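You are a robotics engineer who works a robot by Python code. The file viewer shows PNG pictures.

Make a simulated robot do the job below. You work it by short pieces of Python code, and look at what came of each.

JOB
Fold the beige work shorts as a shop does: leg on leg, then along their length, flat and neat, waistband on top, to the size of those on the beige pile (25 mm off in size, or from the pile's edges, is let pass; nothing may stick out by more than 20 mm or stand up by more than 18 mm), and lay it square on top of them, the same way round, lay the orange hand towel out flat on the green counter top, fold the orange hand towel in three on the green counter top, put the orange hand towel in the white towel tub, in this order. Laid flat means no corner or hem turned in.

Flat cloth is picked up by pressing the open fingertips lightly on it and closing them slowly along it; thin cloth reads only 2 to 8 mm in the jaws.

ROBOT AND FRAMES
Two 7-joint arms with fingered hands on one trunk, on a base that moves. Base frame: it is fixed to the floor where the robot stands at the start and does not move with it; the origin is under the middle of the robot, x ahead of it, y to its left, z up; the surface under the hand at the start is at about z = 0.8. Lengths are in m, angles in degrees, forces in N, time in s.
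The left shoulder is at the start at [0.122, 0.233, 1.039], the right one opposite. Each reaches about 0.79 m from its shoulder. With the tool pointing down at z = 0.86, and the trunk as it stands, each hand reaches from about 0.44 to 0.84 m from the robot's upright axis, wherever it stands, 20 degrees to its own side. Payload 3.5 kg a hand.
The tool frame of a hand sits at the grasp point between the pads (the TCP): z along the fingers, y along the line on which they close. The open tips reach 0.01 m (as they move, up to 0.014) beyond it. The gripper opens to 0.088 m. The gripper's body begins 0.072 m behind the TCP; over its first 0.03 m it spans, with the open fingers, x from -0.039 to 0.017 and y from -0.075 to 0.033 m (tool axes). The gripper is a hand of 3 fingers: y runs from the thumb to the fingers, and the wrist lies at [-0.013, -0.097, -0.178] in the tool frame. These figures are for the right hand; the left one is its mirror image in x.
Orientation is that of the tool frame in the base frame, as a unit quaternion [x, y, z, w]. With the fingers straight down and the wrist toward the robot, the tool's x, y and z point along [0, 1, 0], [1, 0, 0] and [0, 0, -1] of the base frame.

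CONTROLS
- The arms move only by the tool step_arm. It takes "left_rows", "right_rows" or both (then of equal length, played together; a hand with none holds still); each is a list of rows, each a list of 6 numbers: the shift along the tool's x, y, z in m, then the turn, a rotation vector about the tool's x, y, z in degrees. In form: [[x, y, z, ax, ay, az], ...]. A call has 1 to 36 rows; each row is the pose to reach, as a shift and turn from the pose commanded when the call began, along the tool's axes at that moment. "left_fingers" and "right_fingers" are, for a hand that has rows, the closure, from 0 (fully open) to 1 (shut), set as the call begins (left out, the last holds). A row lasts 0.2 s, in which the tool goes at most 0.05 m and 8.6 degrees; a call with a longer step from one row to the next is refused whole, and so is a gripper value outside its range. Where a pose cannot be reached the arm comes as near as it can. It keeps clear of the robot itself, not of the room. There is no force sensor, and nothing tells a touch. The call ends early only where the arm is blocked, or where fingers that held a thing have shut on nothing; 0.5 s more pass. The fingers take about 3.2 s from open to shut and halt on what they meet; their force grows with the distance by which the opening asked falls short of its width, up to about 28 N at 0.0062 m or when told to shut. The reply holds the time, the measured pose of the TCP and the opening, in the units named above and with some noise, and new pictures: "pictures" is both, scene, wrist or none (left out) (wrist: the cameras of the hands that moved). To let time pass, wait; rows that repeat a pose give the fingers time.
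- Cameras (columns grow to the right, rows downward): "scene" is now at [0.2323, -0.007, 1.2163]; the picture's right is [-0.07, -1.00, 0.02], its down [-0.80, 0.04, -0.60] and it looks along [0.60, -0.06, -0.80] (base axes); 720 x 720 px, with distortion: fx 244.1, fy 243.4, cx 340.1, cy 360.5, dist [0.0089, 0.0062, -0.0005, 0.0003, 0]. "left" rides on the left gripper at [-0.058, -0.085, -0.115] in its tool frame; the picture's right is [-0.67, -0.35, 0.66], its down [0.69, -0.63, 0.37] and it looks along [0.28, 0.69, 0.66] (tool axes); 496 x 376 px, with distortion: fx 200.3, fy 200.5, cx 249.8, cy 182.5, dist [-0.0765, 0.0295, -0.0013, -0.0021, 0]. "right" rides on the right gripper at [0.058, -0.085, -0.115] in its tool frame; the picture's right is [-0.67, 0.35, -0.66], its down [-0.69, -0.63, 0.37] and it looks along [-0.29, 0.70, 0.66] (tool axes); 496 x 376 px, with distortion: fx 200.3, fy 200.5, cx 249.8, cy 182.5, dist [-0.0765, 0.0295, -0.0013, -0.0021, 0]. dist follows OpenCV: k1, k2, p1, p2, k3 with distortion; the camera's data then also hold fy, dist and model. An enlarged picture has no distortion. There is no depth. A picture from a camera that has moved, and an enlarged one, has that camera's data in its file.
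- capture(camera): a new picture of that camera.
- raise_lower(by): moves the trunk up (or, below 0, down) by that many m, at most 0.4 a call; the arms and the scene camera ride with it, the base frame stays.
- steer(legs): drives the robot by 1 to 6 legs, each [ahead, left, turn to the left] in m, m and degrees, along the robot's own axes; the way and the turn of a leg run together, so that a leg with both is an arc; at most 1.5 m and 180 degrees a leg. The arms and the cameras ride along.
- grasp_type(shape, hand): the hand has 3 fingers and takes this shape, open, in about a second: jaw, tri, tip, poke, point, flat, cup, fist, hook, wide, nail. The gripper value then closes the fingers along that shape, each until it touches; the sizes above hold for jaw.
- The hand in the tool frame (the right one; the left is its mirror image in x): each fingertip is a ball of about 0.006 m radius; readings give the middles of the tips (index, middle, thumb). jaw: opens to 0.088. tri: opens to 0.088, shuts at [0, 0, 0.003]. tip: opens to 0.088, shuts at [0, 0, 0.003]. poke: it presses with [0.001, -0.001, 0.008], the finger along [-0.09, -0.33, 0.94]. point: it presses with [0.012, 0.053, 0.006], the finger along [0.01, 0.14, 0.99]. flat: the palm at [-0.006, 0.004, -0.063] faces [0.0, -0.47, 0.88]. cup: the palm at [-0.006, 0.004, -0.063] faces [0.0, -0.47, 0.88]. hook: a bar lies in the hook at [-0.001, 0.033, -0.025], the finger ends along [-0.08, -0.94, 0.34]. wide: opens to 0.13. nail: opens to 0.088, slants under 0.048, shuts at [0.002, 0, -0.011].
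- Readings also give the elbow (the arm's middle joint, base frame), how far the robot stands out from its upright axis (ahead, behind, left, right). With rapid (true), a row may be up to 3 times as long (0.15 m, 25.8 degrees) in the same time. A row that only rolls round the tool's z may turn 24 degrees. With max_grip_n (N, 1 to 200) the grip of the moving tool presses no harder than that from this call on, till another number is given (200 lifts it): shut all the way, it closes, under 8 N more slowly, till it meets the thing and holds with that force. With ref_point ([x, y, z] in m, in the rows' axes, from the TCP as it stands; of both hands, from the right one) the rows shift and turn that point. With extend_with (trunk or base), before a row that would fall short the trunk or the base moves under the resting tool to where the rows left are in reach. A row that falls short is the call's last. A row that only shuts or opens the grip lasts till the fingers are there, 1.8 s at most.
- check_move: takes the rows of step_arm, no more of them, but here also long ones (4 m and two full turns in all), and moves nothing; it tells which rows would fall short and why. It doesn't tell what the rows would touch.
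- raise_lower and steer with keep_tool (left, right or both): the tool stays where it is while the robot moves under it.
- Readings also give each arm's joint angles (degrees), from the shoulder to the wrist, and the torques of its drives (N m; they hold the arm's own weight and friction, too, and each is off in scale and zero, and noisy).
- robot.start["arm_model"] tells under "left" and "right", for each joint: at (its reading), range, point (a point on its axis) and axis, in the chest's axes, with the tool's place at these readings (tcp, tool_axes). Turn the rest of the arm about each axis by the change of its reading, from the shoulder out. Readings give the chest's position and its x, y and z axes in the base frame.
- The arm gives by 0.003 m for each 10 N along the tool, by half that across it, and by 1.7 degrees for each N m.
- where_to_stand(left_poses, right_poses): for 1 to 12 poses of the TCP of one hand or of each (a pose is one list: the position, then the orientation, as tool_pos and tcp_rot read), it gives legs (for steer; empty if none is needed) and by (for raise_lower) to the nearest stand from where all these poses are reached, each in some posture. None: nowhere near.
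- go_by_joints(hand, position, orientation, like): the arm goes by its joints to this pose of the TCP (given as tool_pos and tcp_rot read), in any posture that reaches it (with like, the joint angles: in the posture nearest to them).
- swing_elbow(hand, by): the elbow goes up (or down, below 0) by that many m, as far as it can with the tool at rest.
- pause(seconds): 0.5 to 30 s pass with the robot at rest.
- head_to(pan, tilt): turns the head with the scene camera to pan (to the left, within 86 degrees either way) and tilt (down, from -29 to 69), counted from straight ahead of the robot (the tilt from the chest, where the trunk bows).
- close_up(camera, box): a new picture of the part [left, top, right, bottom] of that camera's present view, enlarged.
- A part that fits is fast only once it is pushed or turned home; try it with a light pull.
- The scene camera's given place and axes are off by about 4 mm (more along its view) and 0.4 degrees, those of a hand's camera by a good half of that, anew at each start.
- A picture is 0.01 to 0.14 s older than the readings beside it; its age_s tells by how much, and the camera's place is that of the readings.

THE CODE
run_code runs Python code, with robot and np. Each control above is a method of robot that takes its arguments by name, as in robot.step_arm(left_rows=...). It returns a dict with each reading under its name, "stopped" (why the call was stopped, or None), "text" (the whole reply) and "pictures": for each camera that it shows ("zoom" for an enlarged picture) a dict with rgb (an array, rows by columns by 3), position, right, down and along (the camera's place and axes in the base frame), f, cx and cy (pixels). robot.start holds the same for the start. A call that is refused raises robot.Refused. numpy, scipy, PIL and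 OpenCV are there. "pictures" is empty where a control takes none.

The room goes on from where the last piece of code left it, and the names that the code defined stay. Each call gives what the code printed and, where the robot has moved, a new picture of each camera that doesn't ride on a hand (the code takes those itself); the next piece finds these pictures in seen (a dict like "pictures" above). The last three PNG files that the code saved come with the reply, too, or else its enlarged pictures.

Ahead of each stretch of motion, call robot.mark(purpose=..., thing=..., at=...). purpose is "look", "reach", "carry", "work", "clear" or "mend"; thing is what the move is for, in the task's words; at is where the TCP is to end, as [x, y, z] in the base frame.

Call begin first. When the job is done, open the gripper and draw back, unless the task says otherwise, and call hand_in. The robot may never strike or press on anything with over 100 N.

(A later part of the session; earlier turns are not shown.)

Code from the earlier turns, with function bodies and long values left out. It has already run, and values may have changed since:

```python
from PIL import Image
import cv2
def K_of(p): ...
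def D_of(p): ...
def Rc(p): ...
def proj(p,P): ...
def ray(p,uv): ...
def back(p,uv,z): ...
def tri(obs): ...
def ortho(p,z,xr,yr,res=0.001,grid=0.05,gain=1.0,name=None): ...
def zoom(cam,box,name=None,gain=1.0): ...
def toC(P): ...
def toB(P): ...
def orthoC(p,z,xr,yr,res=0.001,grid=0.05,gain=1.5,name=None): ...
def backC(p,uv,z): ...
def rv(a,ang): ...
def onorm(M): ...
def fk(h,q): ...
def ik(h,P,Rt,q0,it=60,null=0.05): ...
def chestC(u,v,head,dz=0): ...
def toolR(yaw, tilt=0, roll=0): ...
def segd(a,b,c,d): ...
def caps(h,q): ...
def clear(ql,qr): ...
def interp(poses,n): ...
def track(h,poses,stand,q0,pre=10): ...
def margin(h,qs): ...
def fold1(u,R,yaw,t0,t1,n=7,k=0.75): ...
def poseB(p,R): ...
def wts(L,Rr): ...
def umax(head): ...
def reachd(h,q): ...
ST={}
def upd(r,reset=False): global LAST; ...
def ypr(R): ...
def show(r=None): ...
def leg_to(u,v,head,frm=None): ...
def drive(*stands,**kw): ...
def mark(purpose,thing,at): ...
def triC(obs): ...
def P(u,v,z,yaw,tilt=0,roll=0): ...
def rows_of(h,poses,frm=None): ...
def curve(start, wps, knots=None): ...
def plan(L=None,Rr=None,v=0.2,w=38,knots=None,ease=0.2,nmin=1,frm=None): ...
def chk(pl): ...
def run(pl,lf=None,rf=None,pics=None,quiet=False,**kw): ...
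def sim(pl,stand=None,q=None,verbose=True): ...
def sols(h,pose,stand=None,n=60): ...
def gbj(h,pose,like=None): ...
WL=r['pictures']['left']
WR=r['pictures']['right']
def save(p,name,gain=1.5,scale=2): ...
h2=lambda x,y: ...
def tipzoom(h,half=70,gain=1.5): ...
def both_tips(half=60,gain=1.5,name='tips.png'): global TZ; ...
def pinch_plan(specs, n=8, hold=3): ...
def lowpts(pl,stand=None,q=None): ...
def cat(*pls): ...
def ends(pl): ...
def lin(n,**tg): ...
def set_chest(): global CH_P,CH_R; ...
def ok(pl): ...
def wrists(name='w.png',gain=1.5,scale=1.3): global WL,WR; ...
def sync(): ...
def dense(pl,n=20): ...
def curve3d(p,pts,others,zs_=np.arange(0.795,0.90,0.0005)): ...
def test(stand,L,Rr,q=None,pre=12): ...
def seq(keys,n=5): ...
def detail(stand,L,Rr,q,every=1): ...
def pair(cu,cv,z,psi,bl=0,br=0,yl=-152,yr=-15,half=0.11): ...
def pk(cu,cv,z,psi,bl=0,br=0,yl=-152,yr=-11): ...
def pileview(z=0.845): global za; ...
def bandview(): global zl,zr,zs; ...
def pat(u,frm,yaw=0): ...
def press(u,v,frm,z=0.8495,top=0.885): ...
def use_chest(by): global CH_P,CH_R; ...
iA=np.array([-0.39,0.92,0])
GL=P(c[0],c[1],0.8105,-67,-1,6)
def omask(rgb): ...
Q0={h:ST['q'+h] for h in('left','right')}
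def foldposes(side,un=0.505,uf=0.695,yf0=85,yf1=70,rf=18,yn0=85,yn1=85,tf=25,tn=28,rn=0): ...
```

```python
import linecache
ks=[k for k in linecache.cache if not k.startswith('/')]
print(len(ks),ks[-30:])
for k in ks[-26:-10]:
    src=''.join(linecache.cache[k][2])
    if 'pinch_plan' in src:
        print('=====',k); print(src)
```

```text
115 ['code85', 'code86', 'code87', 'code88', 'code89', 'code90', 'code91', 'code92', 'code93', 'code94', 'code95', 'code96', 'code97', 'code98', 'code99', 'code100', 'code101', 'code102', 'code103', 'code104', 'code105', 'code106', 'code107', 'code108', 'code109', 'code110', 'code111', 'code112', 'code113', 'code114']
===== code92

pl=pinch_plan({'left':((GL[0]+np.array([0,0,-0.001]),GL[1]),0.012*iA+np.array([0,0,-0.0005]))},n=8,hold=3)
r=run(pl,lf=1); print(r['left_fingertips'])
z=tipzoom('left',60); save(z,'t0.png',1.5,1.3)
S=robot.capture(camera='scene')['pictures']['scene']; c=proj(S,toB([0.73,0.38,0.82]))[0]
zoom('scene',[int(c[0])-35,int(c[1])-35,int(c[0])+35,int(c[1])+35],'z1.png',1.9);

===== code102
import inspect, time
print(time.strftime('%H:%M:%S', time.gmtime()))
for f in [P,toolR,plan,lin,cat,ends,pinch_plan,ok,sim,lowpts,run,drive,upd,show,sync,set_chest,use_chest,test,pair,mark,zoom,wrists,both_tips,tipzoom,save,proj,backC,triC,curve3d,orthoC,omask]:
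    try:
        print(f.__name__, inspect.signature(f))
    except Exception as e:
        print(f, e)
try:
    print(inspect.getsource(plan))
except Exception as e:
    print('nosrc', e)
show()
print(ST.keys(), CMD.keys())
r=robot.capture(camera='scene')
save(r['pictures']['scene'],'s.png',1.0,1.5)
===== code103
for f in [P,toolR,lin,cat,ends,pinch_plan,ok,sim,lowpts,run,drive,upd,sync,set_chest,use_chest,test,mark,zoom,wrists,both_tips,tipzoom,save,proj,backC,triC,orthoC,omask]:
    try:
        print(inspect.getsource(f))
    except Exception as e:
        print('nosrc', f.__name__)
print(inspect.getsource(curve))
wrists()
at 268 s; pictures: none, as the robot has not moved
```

```python
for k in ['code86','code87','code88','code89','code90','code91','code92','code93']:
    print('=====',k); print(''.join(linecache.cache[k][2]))
print(GL[0], iA)
```

```text
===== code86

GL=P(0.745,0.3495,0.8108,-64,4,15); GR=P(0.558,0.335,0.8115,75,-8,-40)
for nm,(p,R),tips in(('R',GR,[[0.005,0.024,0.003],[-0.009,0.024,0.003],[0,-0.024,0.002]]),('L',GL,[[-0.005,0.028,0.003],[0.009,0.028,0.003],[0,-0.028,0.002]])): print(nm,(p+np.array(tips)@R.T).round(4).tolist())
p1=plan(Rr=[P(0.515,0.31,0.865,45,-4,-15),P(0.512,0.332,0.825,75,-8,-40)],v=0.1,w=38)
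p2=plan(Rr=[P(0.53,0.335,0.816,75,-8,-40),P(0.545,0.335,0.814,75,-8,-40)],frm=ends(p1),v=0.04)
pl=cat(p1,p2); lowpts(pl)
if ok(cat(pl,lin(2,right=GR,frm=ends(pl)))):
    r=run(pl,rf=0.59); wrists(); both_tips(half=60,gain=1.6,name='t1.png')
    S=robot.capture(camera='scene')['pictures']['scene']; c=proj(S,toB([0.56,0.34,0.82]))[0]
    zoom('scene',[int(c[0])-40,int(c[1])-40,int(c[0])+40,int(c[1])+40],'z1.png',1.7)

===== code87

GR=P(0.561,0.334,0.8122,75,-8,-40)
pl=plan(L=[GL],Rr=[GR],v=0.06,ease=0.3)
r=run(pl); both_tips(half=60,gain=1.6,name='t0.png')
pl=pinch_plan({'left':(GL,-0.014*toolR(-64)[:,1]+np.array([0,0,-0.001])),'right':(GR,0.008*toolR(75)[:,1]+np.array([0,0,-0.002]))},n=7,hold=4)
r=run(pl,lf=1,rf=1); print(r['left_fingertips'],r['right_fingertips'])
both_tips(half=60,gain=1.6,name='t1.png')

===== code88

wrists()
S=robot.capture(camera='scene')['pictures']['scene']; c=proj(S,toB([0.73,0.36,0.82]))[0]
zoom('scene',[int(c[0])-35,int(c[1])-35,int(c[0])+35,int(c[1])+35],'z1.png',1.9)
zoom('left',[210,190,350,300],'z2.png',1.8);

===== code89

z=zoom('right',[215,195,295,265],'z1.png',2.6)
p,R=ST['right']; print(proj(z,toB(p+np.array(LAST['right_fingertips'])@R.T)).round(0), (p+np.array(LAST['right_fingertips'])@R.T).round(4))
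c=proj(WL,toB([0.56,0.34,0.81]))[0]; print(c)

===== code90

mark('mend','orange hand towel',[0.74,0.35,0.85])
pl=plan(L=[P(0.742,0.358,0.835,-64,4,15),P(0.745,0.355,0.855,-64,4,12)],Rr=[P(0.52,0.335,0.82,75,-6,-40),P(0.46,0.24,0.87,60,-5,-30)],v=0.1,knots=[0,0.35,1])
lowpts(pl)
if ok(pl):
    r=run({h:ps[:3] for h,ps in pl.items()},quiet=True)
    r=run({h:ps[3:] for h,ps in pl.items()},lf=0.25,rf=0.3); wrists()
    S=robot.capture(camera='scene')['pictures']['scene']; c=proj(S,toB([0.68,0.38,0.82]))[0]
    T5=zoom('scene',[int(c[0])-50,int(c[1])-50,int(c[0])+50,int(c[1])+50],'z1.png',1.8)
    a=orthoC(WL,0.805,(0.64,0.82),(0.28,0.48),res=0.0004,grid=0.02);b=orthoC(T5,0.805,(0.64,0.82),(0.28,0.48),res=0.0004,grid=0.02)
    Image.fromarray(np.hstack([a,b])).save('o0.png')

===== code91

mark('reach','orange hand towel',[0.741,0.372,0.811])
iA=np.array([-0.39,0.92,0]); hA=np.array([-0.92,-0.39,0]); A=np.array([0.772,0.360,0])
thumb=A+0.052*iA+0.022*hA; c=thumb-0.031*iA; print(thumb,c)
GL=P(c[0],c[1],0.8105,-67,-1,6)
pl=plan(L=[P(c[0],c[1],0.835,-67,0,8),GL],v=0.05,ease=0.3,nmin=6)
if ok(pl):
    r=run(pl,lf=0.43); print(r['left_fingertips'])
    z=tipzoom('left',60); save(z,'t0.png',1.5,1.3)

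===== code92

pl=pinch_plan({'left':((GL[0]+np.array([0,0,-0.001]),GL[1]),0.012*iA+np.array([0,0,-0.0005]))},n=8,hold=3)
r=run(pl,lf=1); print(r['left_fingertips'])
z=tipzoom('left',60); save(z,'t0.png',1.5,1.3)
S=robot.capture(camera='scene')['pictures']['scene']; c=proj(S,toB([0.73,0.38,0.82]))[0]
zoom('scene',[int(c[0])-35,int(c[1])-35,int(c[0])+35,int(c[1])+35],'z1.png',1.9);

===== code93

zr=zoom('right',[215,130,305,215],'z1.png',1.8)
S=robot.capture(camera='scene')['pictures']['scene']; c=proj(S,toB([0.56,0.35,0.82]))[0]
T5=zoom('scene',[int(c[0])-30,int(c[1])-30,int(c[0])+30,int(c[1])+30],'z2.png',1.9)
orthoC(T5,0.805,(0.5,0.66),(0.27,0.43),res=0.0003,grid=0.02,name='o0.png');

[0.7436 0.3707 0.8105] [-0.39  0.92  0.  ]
at 268 s; pictures: none, as the robot has not moved
```

```python
def fold_plan(side,ve,vend,un,uf,z0=0.809,zend=0.826,apex=0.085,frm=None,yf0=85,yf1=72,rf0=4,rf=22,tf=25,yn0=85,yn1=85,tn=28,rn=0,v=0.10):
    # ve: TCP v at the pinch; vend: TCP v at the end
    s=1 if side=='L' else -1
    ths=np.radians([25,55,90,125,155,180]); F=[];N=[]
    for th in ths:
        t=th/np.pi
        vv=ve+(vend-ve)*(1-np.cos(th))/2*0.6+(vend-ve)*t*0.4
        zz=z0+(zend-z0)*t+apex*np.sin(th)
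        k=t
        F.append(P(uf,vv,zz,-s*(yf0+(yf1-yf0)*k),1+(tf-1)*k,s*(rf0+(rf-rf0)*min(1,1.3*k))))
        N.append(P(un,vv,zz,s*(yn0+(yn1-yn0)*k),-1-(tn-1)*k,-s*rn*k))
    L,R=(F,N) if side=='L' else (N,F)
    return plan(L=L,Rr=R,v=v,knots=np.r_[0,ths/np.pi],frm=frm)
use_chest(0)
for st in[(-0.028,0.13,-11),(-0.028,0.14,-11),(-0.028,0.145,-13)]:
    print(st)
    g={'left':P(0.697,0.302,0.809,-85,1,4),'right':P(0.507,0.302,0.809,85,-1,0)}
    pf=fold_plan('L',0.302,0.10,0.507,0.697,frm=g)
    _,q=test(st,[g['left']],[g['right']],q=Q0); print(_)
    q=sim(pf,stand=st,q=q)
    e={'left':P(0.697,0.05,0.85,-72,20,25),'right':P(0.507,0.05,0.85,85,-28,0)}
    sim(lin(4,frm=ends(pf),**e),stand=st,q=q)
```

```text
(-0.028, 0.13, -11)
eL0.000 m27(j5) eR0.000 m17(j2) c0.08,0.15 elb[0.41 0.47 0.99][ 0.33 -0.02  0.98]
   left err 0.000 margin [ 71.  54.  82.  49.  28.  75. 127.] end [ 99.  31. -65.  52.  96. -87.  -5.]
   right err 0.000 margin [ 70.  18.  90.  43.  47.  89. 143.] end [ 67.  26. -35.  85. 117. -74. -29.]
   clear [0.046 0.149] end [0.047 0.257]
   left err 0.000 margin [ 69.  49.  82.  47.  69.  77. 168.] end [101.  26. -64.  49.  92. -84.  -4.]
   right err 0.000 margin [104.  50. 113.  56.  40.  84. 144.] end [ 66.  32. -30.  88. 124. -80. -27.]
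   clear [0.044 0.239] end [0.044 0.239]
(-0.028, 0.14, -11)
eL0.000 m28(j5) eR0.000 m19(j2) c0.08,0.16 elb[0.41 0.47 0.99][ 0.33 -0.02  0.97]
   left err 0.000 margin [ 70.  52.  81.  47.  29.  76. 128.] end [100.  29. -66.  49.  96. -87.  -5.]
   right err 0.000 margin [ 71.  20.  89.  47.  46.  88. 143.] end [ 66.  27. -34.  86. 118. -75. -29.]
   clear [0.046 0.158] end [0.047 0.25 ]
   left err 0.000 margin [ 68.  47.  82.  44.  69.  78. 167.] end [102.  24. -64.  46.  92. -83.  -5.]
   right err 0.000 margin [104.  51. 114.  56.  39.  83. 143.] end [ 65.  32. -29.  88. 125. -81. -28.]
   clear [0.044 0.232] end [0.044 0.232]
(-0.028, 0.145, -13)
eL0.000 m27(j5) eR0.000 m17(j2) c0.08,0.15 elb[0.41 0.48 0.99][ 0.32 -0.02  0.98]
   left err 0.000 margin [ 71.  55.  80.  51.  28.  76. 129.] end [ 99.  32. -66.  53.  96. -87.  -3.]
   right err 0.000 margin [ 70.  17.  90.  43.  45.  88. 142.] end [ 67.  24. -34.  83. 119. -76. -30.]
   clear [0.046 0.147] end [0.047 0.255]
   left err 0.000 margin [ 69.  51.  81.  48.  69.  78. 170.] end [101.  28. -65.  50.  92. -84.  -2.]
   right err 0.000 margin [103.  49. 114.  59.  39.  81. 142.] end [ 67.  30. -30.  85. 125. -83. -28.]
   clear [0.044 0.243] end [0.044 0.243]
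at 268 s; pictures: none, as the robot has not moved
```

```python
mark('reach','orange hand towel: left edge',[0.507,0.313,0.845])
drive((-0.028,0.14,-11))
pl=plan(L=[P(0.70,0.305,0.885,-60,0,3),P(0.70,0.313,0.84,-85,1,4)],Rr=[P(0.56,0.18,0.90,55,0,0),P(0.505,0.313,0.84,85,-1,0)],v=0.22,knots=[0,0.65,1])
lowpts(pl)
if ok(pl):
    run(pl,lf=0.43,rf=0.43); wrists()
    print(toC(LAST['left_elbow']),toC(LAST['right_elbow']))
    oL=orthoC(WL,0.804,(0.42,0.80),(0.2,0.42),res=0.0005,grid=0.02); oR=orthoC(WR,0.804,(0.42,0.80),(0.2,0.42),res=0.0005,grid=0.02)
    Image.fromarray(np.hstack([oL,oR])).save('o.png')
```

```text
t 269.4 stopped None base [ -0.03    0.136 -11.   ] trunk [-0.118, 0.336]
  left [0.7102 0.221  0.9096] [-5.4, 0.2, -0.0] w 0.0619 err [0. 0. 0.] q [112.0, 62.1, -89.3, 80.2, 95.5, -71.4, 75.5] tq [14.5, 4.02, 5.21, -1.06, -0.17, 0.13, 0.0]
  right [ 0.6741 -0.1798  0.9095] [-5.1, -0.0, 0.0] w 0.0591 err [0. 0. 0.] q [100.1, 48.0, -63.5, 62.2, 90.8, -78.1, 54.4] tq [21.79, 5.48, 4.3, 0.6, -0.13, 0.35, 0.02]
   left err 0.000 margin [59. 74. 59. 49. 25. 73. 98.] end [ 84.  59. -52.  51. 138. -91. -42.]
   right err 0.000 margin [ 66.  18.  84.  45.  57.  85. 117.] end [103.  -5. -55.  47. 107. -76.  -9.]
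   clear [0.081 0.143] end [0.081 0.143]
    left [[0.41, 0.48, 1.01], [0.69, 0.41, 1.02], [0.69, 0.41, 1.02], [0.7, 0.33, 0.92], [0.7, 0.31, 0.84], [0.62, 0.39, 0.96]]
    right [[0.33, -0.01, 0.99], [0.51, 0.21, 1.02], [0.51, 0.21, 1.02], [0.51, 0.29, 0.92], [0.5, 0.31, 0.84], [0.44, 0.23, 0.96]]
16 rows ['every row is in reach']
t 273.8 stopped None base [ -0.03    0.137 -11.   ] trunk [-0.118, 0.336]
  left [0.6998 0.3128 0.84  ] [-85.0, 0.8, 3.8] w 0.0503 err [-0.2 -0.2  0. ] q [88.5, 61.7, -63.3, 51.6, 145.1, -86.1, -46.0] tq [13.6, 6.36, 4.46, -0.22, 0.39, 0.17, 0.05]
  right [0.505  0.3135 0.8395] [84.8, -1.1, 0.2] w 0.049 err [-0.   0.5 -0.5] q [105.3, -3.1, -61.6, 47.5, 112.8, -71.4, -10.5] tq [19.17, 4.0, 3.82, 1.46, 0.17, 0.39, -0.06]
[0.4086 0.4784 1.025 ] [ 0.3313 -0.0181  1.004 ]
at 274 s; pictures: scene, w.png, o.png
```

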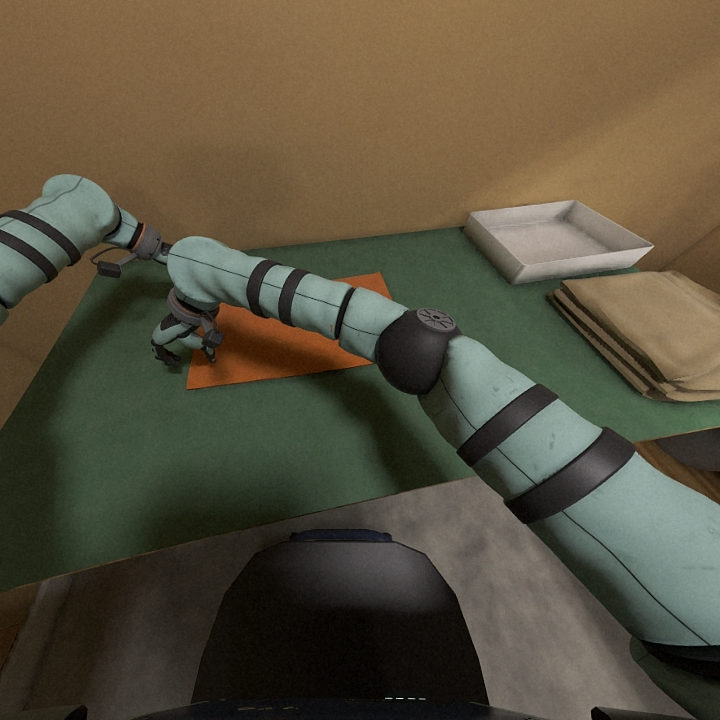

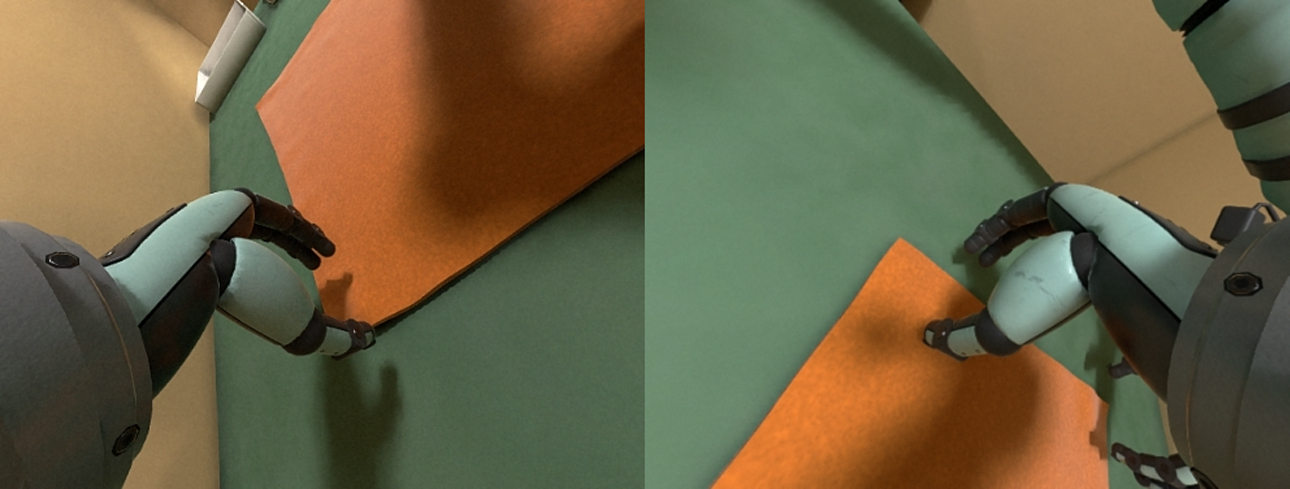

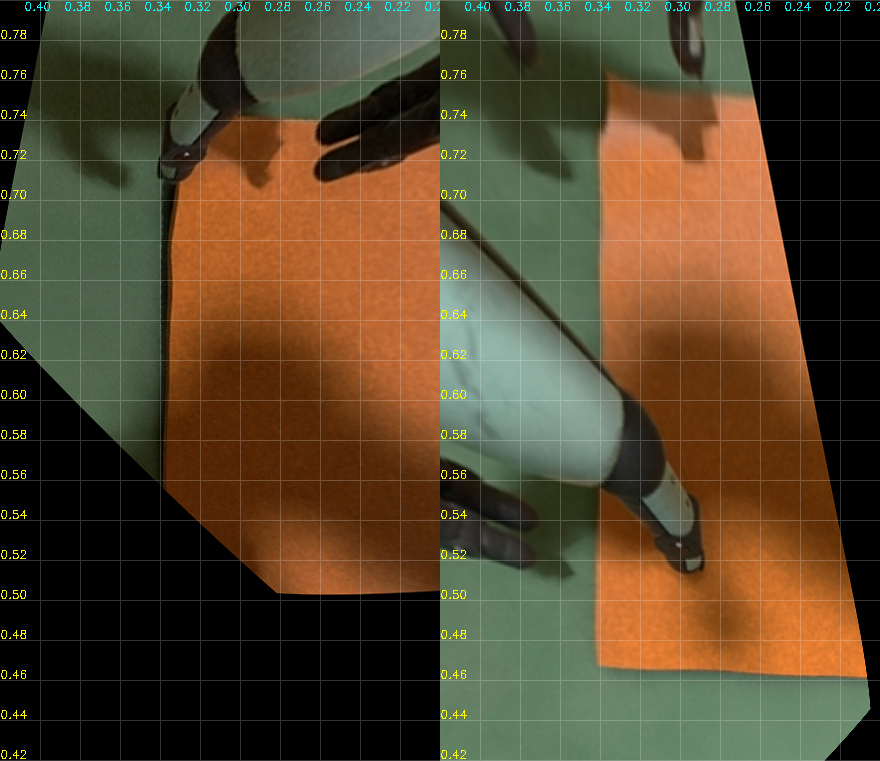

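```python
GL=P(0.702,0.3135,0.8105,-85,1,4); GR=P(0.505,0.318,0.8105,85,-1,0)
pl=plan(L=[GL],Rr=[GR],v=0.05,ease=0.3,nmin=4)
p2=pinch_plan({'left':((GL[0]+np.array([0,0,-0.001]),GL[1]),np.array([0,-0.012,-0.0005])),'right':((GR[0]+np.array([0,0,-0.001]),GR[1]),np.array([0,-0.012,-0.0005]))},n=8,hold=3)
if ok(cat(pl,p2)):
    run(pl); both_tips(60,1.5,'t0.png')
    r=run(p2,lf=1,rf=1); print(r['left_fingertips'],r['right_fingertips'])
    both_tips(60,1.5,'t1.png'); wrists()
```

```text
16 rows ['every row is in reach']
t 275.3 stopped None base [ -0.03    0.137 -11.   ] trunk [-0.118, 0.336]
  left [0.7014 0.3131 0.813 ] [-84.9, 0.6, 3.9] w 0.0502 err [-0.6 -0.4  2.5] q [86.0, 59.7, -63.0, 49.3, 144.2, -83.9, -49.5] tq [12.33, 6.14, 2.56, 0.14, -0.24, 0.0, -0.02]
  right [0.5045 0.3182 0.8119] [84.9, -1.0, 0.2] w 0.0496 err [-0.5  0.2  1.4] q [107.0, -4.0, -71.3, 44.0, 120.1, -63.8, -16.3] tq [16.97, 3.19, 2.55, 0.33, -0.01, -0.07, -0.02]
t 278.0 stopped None base [ -0.03    0.137 -11.   ] trunk [-0.118, 0.336]
  left [0.7011 0.2999 0.8134] [-84.9, 0.8, 4.0] w 0.0 err [-0.9 -1.6  4.4] q [86.5, 58.8, -63.2, 50.1, 142.9, -82.8, -48.2] tq [10.35, 5.63, 1.75, -0.32, -0.51, -0.55, -0.1]
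  right [0.5041 0.3061 0.8126] [84.7, -1.1, 0.1] w 0.0 err [-0.9  0.1  3.6] q [109.9, -0.1, -79.2, 48.4, 127.2, -58.8, -17.7] tq [15.8, 3.62, 1.86, 0.26, -0.15, -0.18, -0.05]
[[-0.0055, 0.005, 0.0034], [0.0087, 0.0054, 0.0043], [0.0003, -0.0111, 0.0048]] [[0.0058, 0.0018, 0.0029], [-0.0104, 0.0008, 0.0041], [-0.0001, -0.015, 0.0038]]
at 278 s; pictures: scene, t0.png, t1.png, w.png
```

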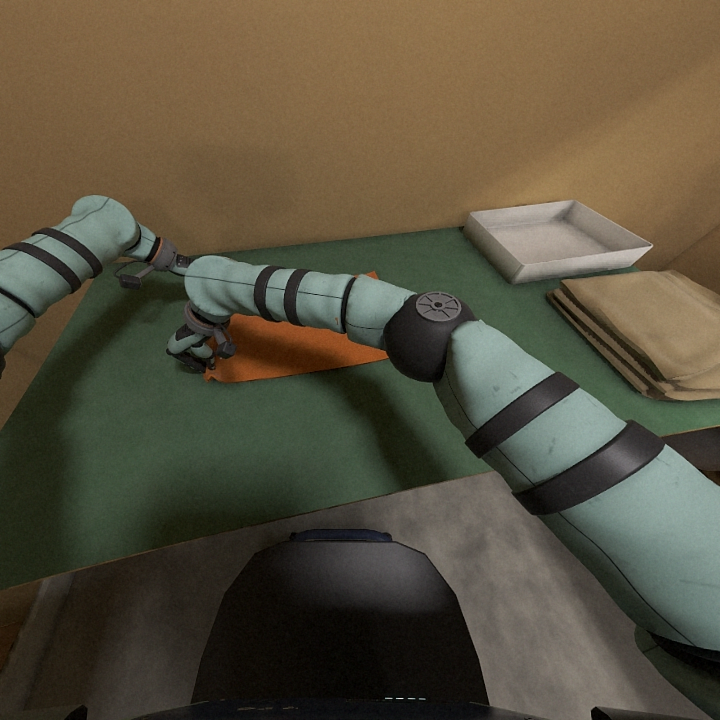

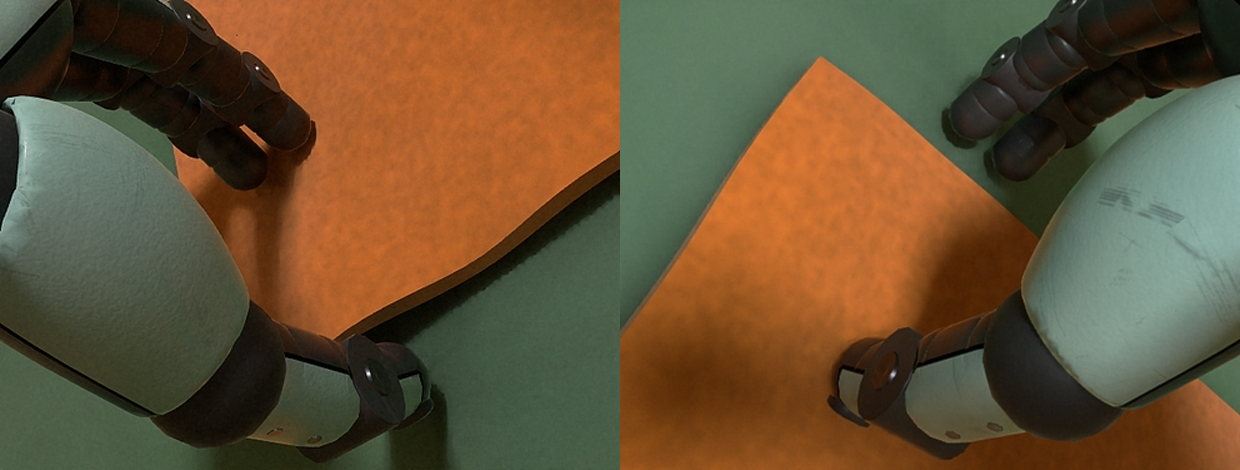

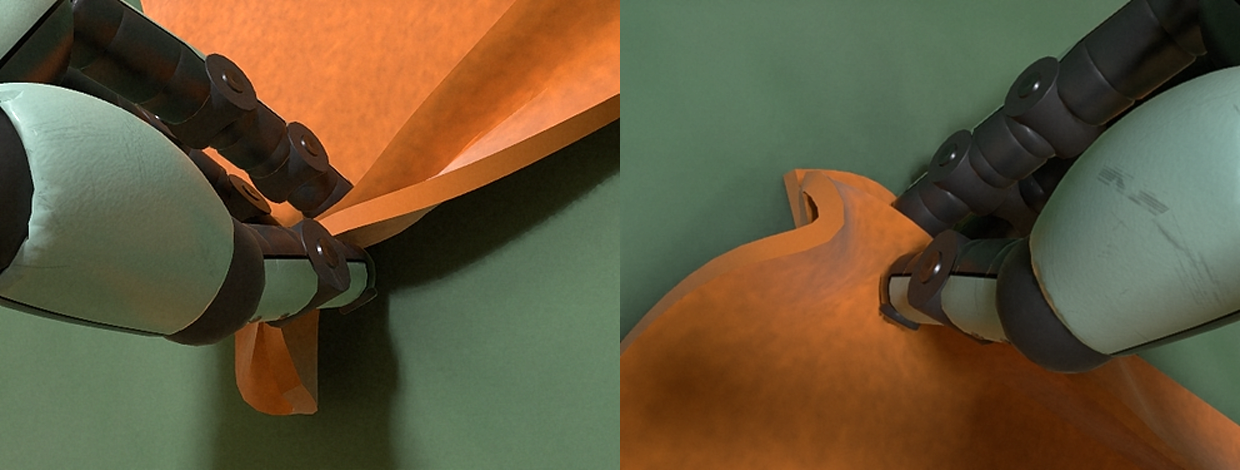

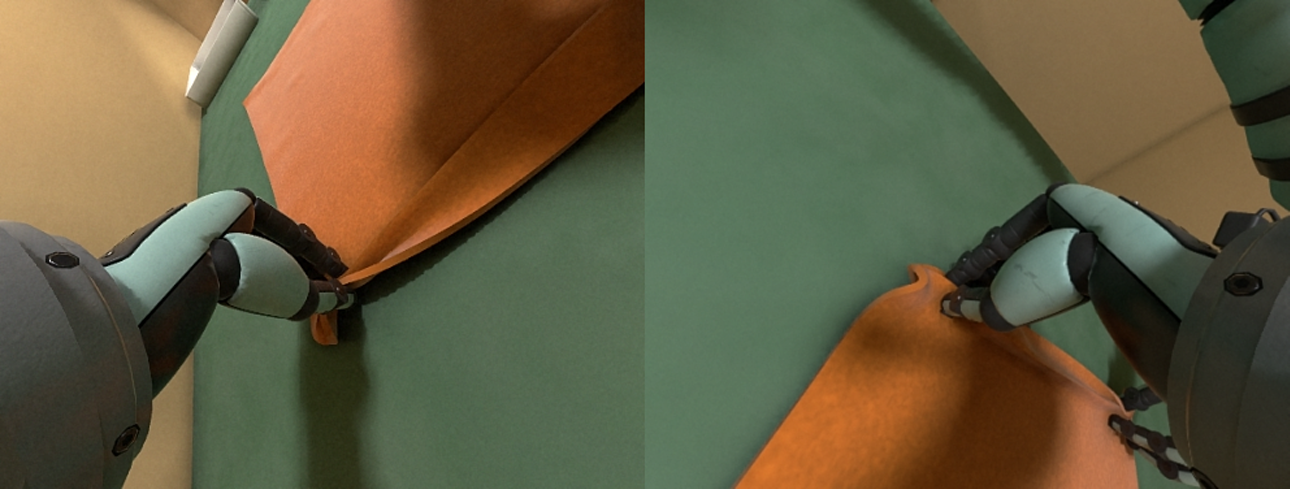

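```python
za=zoom('right',[320,270,420,346]); zb=zoom('left',[210,195,310,271])
Image.fromarray(np.clip(np.hstack([cv2.resize(x['rgb'],(620,470),interpolation=cv2.INTER_CUBIC) for x in(za,zb)])*1.5,0,255).astype(np.uint8)).save('z2.png')
z=zoom('scene',[160,240,420,420]); 
orthoC(z,0.803,(0.42,0.80),(-0.2,0.42),res=0.0007,name='o.png')
zoom('scene',[165,330,245,400],'z1.png',1.6);
```

```text
at 278 s; pictures: z2.png, o.png, z1.png
```

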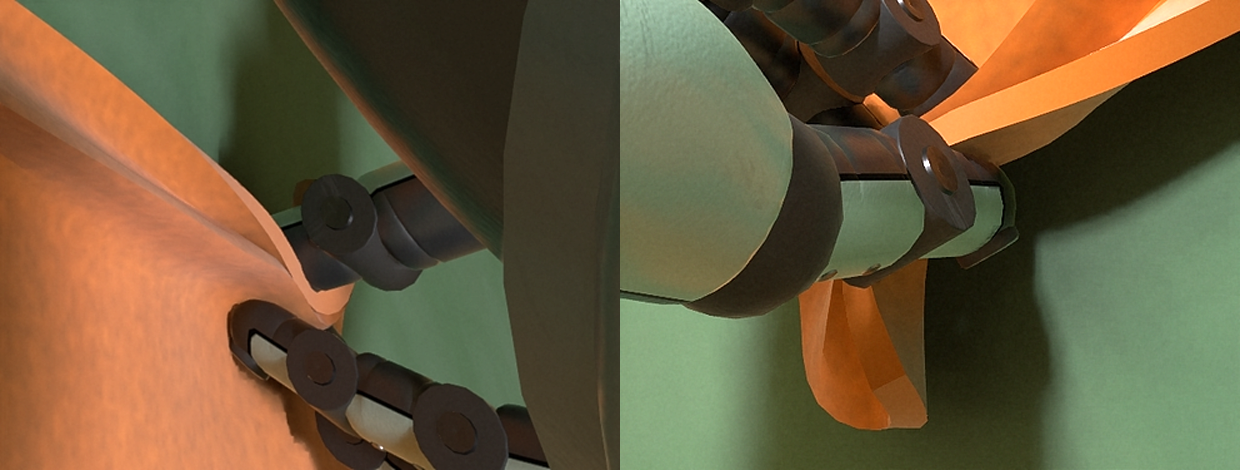

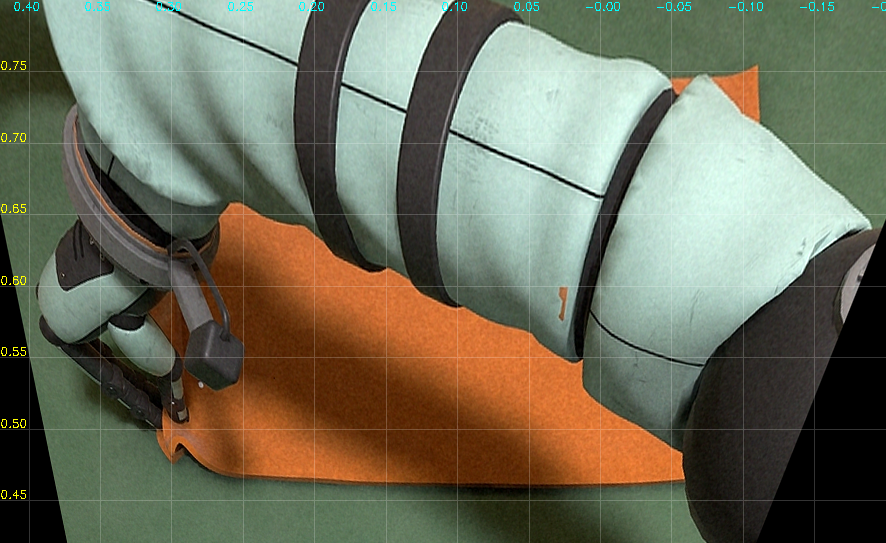

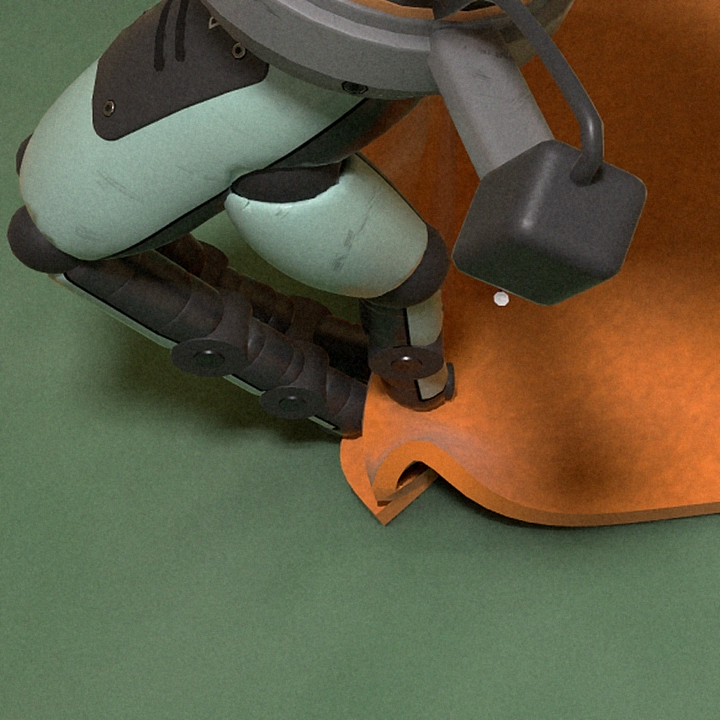

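```python
def fold_plan(side,vf,vn,un,uf,z0=0.812,zend=0.826,apex=0.065,frm=None,yf0=85,yf1=76,rf0=4,rf=20,tf=28,yn0=85,yn1=85,tn=28,rn=0,v=0.10):
    s=1 if side=='L' else -1
    ths=np.radians([25,55,90,125,155,180]); F=[];N=[]
    for th in ths:
        t=th/np.pi; g=(1-np.cos(th))/2*0.6+t*0.4
        zz=z0+(zend-z0)*t+apex*np.sin(th); k=t
        F.append(P(uf[0]+(uf[1]-uf[0])*t,vf[0]+(vf[1]-vf[0])*g,zz,-s*(yf0+(yf1-yf0)*k),1+(tf-1)*k,s*(rf0+(rf-rf0)*min(1,1.3*k))))
        N.append(P(un[0]+(un[1]-un[0])*t,vn[0]+(vn[1]-vn[0])*g,zz,s*(yn0+(yn1-yn0)*k),-1-(tn-1)*k,-s*rn*k))
    L,R=(F,N) if side=='L' else (N,F)
    return plan(L=L,Rr=R,v=v,knots=np.r_[0,ths/np.pi],frm=frm)
pf=fold_plan('L',(0.3015,0.112),(0.306,0.122),(0.505,0.500),(0.702,0.695),zend=0.828)
lowpts(pf)
if ok(pf):
    mark('work','orange hand towel: fold the left third over',[0.50,0.122,0.828])
    r=run(pf); print(r['left_fingertips'],r['right_fingertips'],toC(LAST['left_elbow']),toC(LAST['right_elbow']))
    wrists(); z=zoom('scene',[190,230,430,430],'z1.png',1.4)
    orthoC(z,0.806,(0.42,0.80),(-0.2,0.42),res=0.0007,name='o.png')
```

```text
left err 0.000 margin [ 68.  53.  76.  45.  23.  76. 125.] end [102.  30. -71.  47. 103. -88. -10.]
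   right err 0.000 margin [ 61.  23.  69.  46.  38. 104. 138.] end [ 74.  33. -48.  87. 123. -60. -34.]
   clear [0.051 0.147] end [0.052 0.248]
    left [[0.44, 0.3, 1.03], [0.64, 0.11, 1.03], [0.64, 0.11, 1.03], [0.68, 0.09, 0.91], [0.69, 0.11, 0.83], [0.59, 0.12, 0.95]]
    right [[0.29, -0.24, 0.9], [0.49, -0.05, 0.94], [0.5, -0.05, 0.94], [0.5, 0.07, 0.89], [0.5, 0.12, 0.83], [0.43, -0.0, 0.89]]
16 rows ['every row is in reach']
t 282.8 stopped None base [ -0.03    0.137 -11.   ] trunk [-0.118, 0.336]
  left [0.695  0.1116 0.8279] [-75.9, 27.8, 20.0] w 0.0 err [ 0.  -0.4 -0.1] q [106.6, 32.3, -83.1, 49.4, 111.0, -81.1, -10.7] tq [16.58, 5.11, 4.24, -0.68, 0.01, -0.01, 0.02]
  right [0.4996 0.1226 0.8278] [84.8, -27.8, 0.0] w 0.0 err [-0.4  0.6 -0.2] q [80.4, 37.7, -59.8, 88.2, 130.7, -49.5, -40.0] tq [19.07, 4.0, 4.97, 1.96, 0.17, 0.58, 0.01]
[[-0.0049, 0.0059, 0.0041], [0.0092, 0.0034, 0.0038], [0.0003, -0.0081, 0.0043]] [[0.0051, 0.0006, 0.0033], [-0.0102, 0.0007, 0.0052], [-0.0012, -0.0108, 0.0028]] [0.4365 0.308  1.05  ] [ 0.2945 -0.254   0.937 ]
at 283 s; pictures: scene, w.png, z1.png, o.png
```

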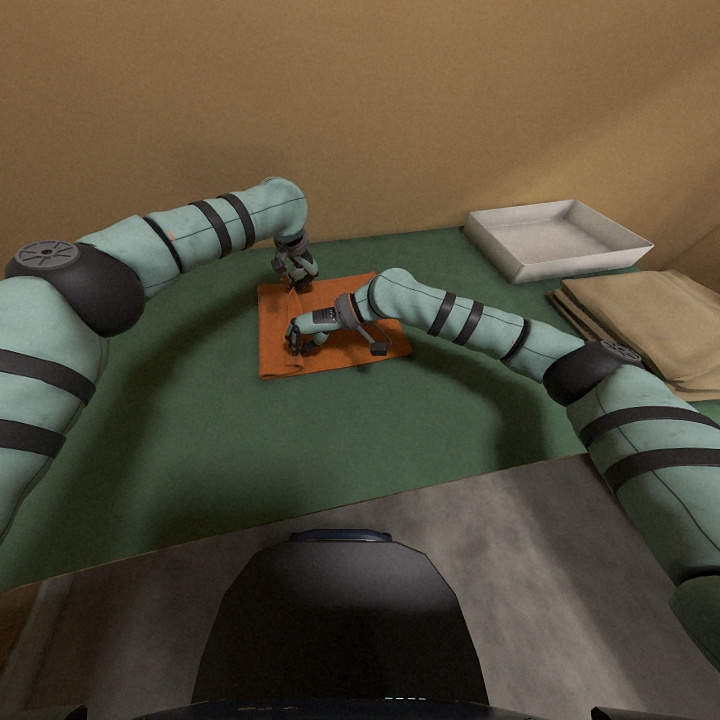

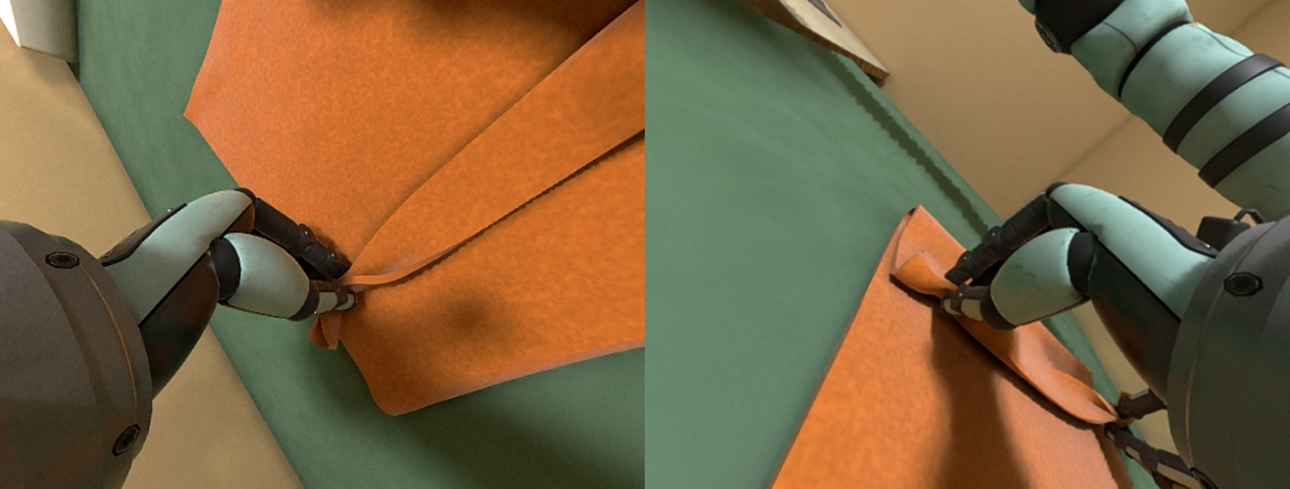

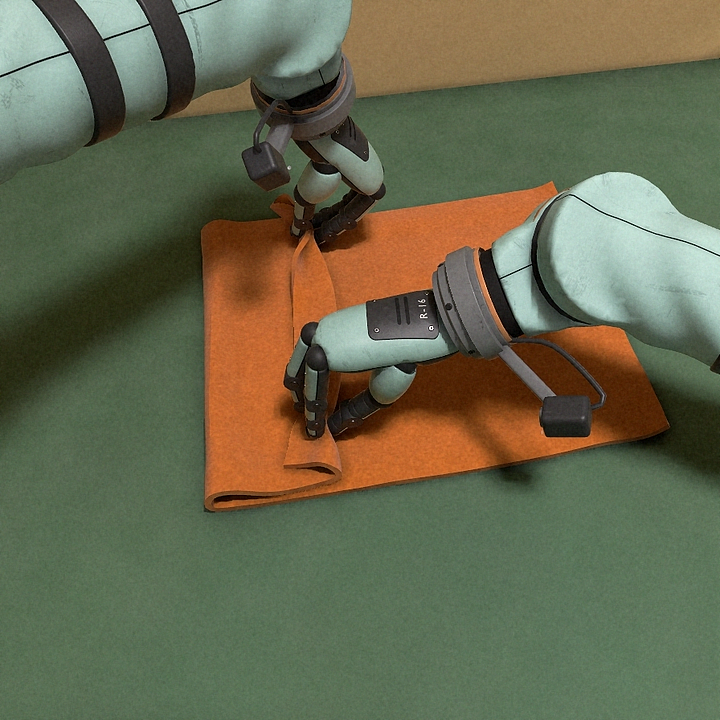

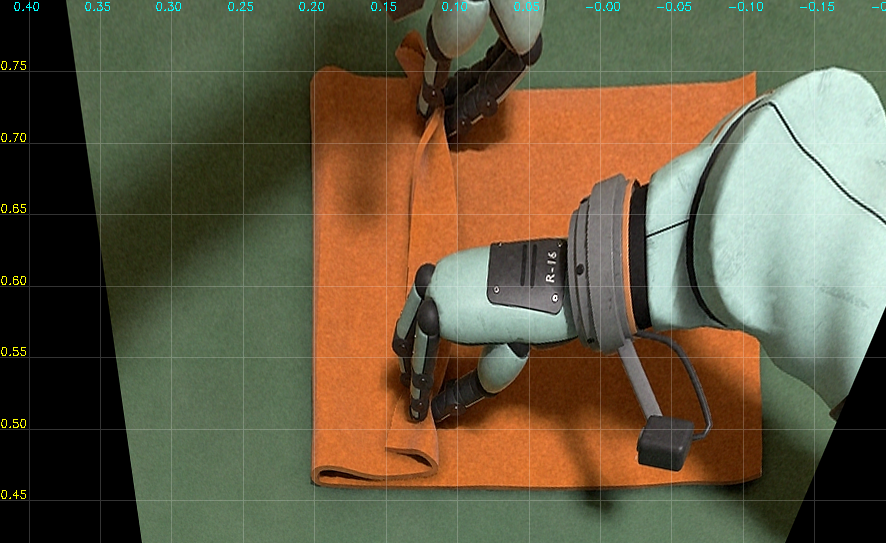

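```python
pl=lin(4,left=P(0.695,0.120,0.832,-76,22,20),right=P(0.500,0.131,0.831,85,-22,0))
if ok(pl):
    mark('clear','orange hand towel',[0.50,0.05,0.86])
    r=run(pl,lf=0.43,rf=0.43); print(r['left_fingertips'],r['right_fingertips'])
    wrists(); z=zoom('scene',[240,255,380,395],'z1.png',1.4)
```

```text
4 rows ['every row is in reach']
t 284.1 stopped None base [ -0.03    0.137 -11.   ] trunk [-0.118, 0.336]
  left [0.6952 0.1204 0.8324] [-76.0, 22.1, 19.7] w 0.0494 err [0.2 0.4 0.4] q [104.9, 38.4, -81.2, 57.2, 109.3, -75.7, -10.3] tq [15.94, 4.11, 4.39, -1.28, 0.11, 0.05, -0.03]
  right [0.4998 0.1317 0.8308] [84.9, -22.3, 0.1] w 0.0515 err [-0.2  0.7 -0.2] q [86.7, 37.4, -65.4, 87.8, 128.6, -49.0, -34.2] tq [19.57, 3.47, 5.32, 1.1, 0.23, 0.45, -0.02]
[[-0.0043, 0.0314, 0.0031], [0.0088, 0.0307, 0.0029], [0.0012, -0.0321, 0.0015]] [[0.0047, 0.0307, 0.0044], [-0.0107, 0.0309, 0.0029], [0.0001, -0.0322, 0.0028]]
at 285 s; pictures: scene, w.png, z1.png
```

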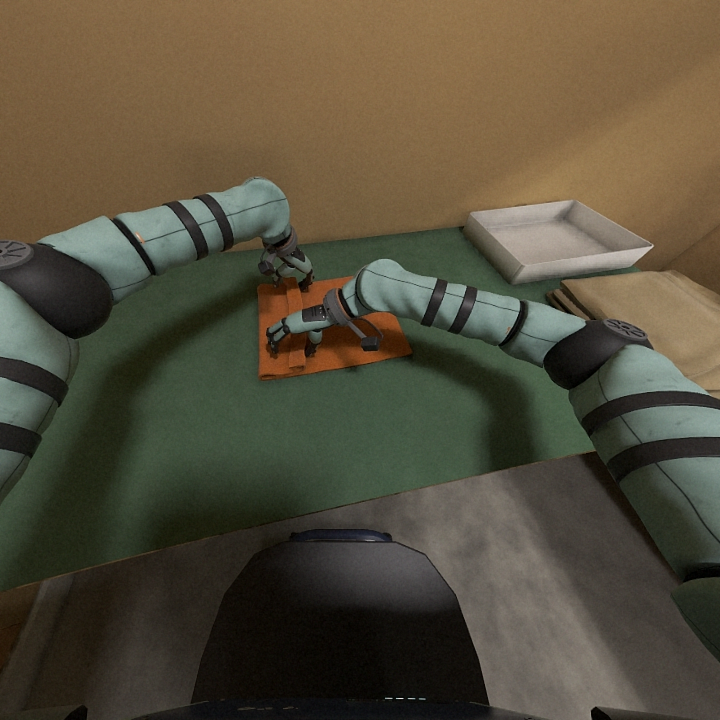

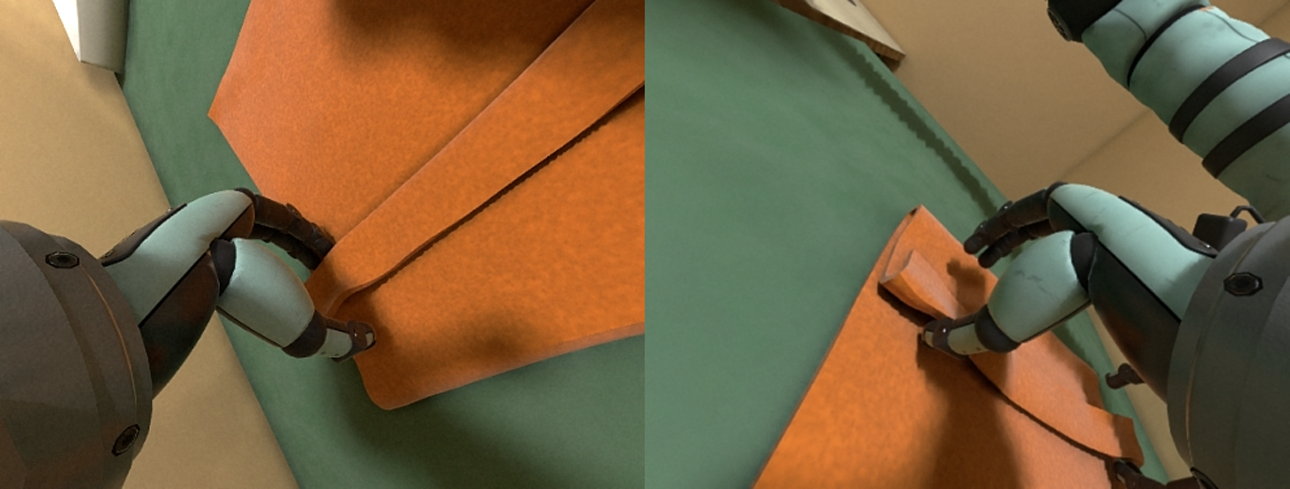

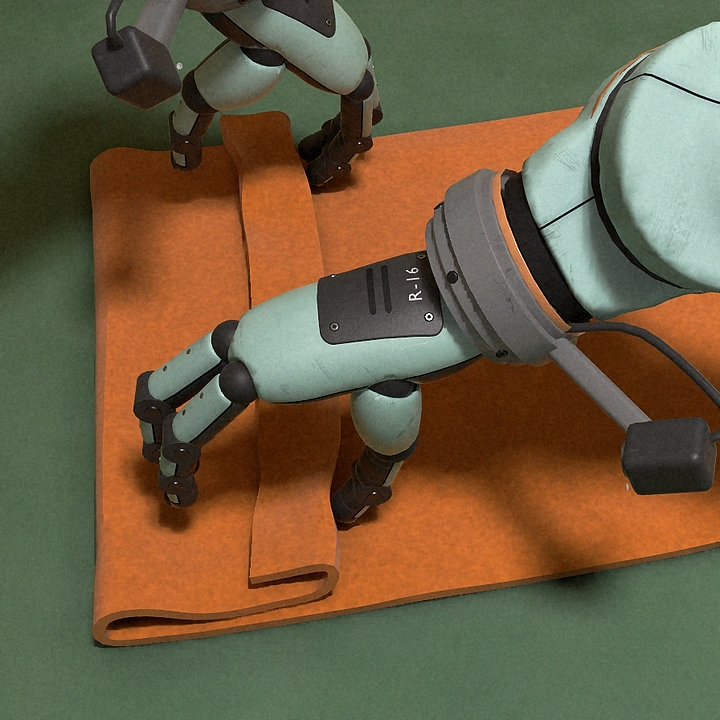

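```python
ZS=z
ZR=zoom('right',[165,150,265,226+20]); save(ZR,'z1.png',1.4,1.5)
ZL=zoom('left',[225,150,365,256]); save(ZL,'z2.png',1.4,1.5)
print(ZR['rgb'].shape,ZL['rgb'].shape)
```

```text
(375, 496, 3) (375, 496, 3)
at 285 s; pictures: z1.png, z2.png
```

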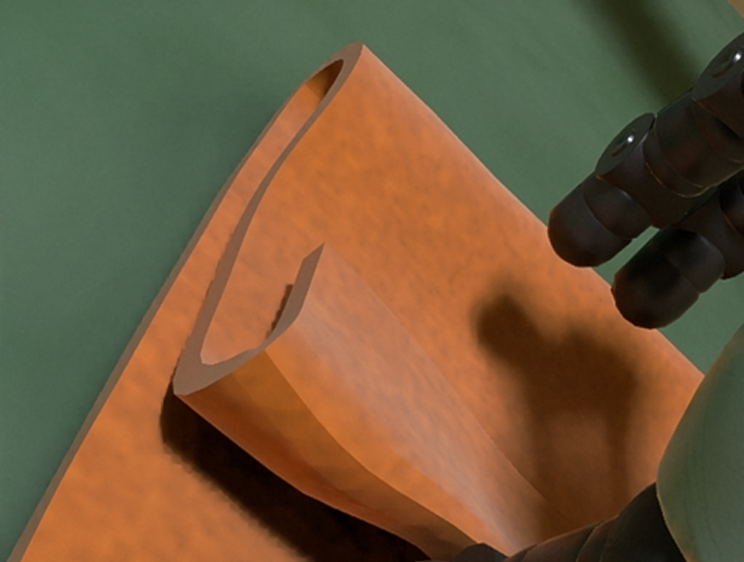

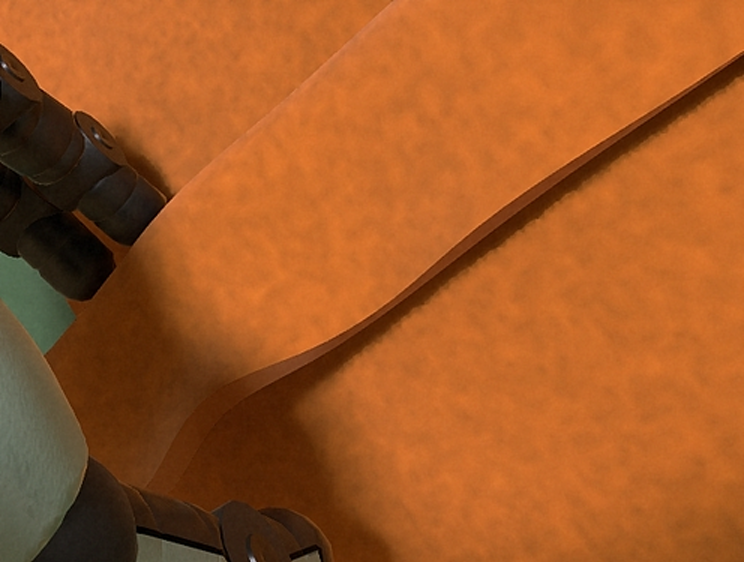

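```python
print('hem corner top',triC([(ZS,(250,578)),(ZR,(324/1.5,243/1.5))]))
print('hem corner under',triC([(ZS,(250,587)),(ZR,(303/1.5,262/1.5))]))
print('U front',triC([(ZS,(339,578)),(ZR,(175/1.5,392/1.5))]))
print('main fold top',triC([(ZS,(106,613)),(ZR,(363/1.5,44/1.5))]))
# hem edge in the far part from left cam vs scene
ptsL=np.array([(222,386),(340,338),(400,296),(480,224),(560,170),(680,92),(740,52)])/1.5
edgeS=np.array([(220,115),(222,140),(236,165),(243,190),(244,230),(252,290),(255,330)],float)
from scipy.interpolate import interp1d
tt=np.linspace(0,1,400); eS=interp1d(np.linspace(0,1,len(edgeS)),edgeS,axis=0)(tt)
for p in ptsL:
    best=None
    for zz in np.arange(0.803,0.84,0.0005):
        X=back(ZL,p,zz); uv=proj(ZS,X)[0]; d=np.min(np.linalg.norm(eS-uv,axis=1))
        if best is None or d<best[0]: best=(d,toC(X).round(4))
    print(best)
for h in('left','right'):
    p,R=ST[h]; print(h,(p+np.array(LAST[h+'_fingertips'])@R.T).round(4).tolist())
orthoC(ZS,0.815,(0.44,0.78),(0.04,0.24),res=0.0004,grid=0.02,name='o.png');
```

```text
hem corner top (array([0.468 , 0.1416, 0.8241]), [[-0.2, -0.6], [-1.2, -0.1]])
hem corner under (array([0.4681, 0.1427, 0.8188]), [[-0.5, -1.6], [-3.2, -0.3]])
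U front (array([0.4617, 0.109 , 0.8205]), [[1.9, 4.2], [11.4, 0.2]])
main fold top (array([0.4615, 0.1936, 0.8259]), [[0.0, 0.0], [0.0, 0.0]])
(np.float64(0.13445475255227185), array([[0.6882, 0.1285, 0.8335]]))
(np.float64(0.12460185854989209), array([[0.6843, 0.1306, 0.808 ]]))
(np.float64(0.08134120975745401), array([[0.6716, 0.1309, 0.8075]]))
(np.float64(0.19446732157377955), array([[0.6517, 0.1301, 0.814 ]]))
(np.float64(0.12699637132376465), array([[0.6403, 0.1303, 0.81  ]]))
(np.float64(0.14376763776585444), array([[0.6243, 0.131 , 0.805 ]]))
(np.float64(0.13629690871360955), array([[0.6165, 0.1313, 0.804 ]]))
left [[0.6989, 0.0931, 0.8165], [0.7111, 0.095, 0.8211], [0.6895, 0.15, 0.8435]]
right [[0.4978, 0.1621, 0.8384], [0.5131, 0.1604, 0.8398], [0.4972, 0.1031, 0.816]]
at 285 s; pictures: o.png
```

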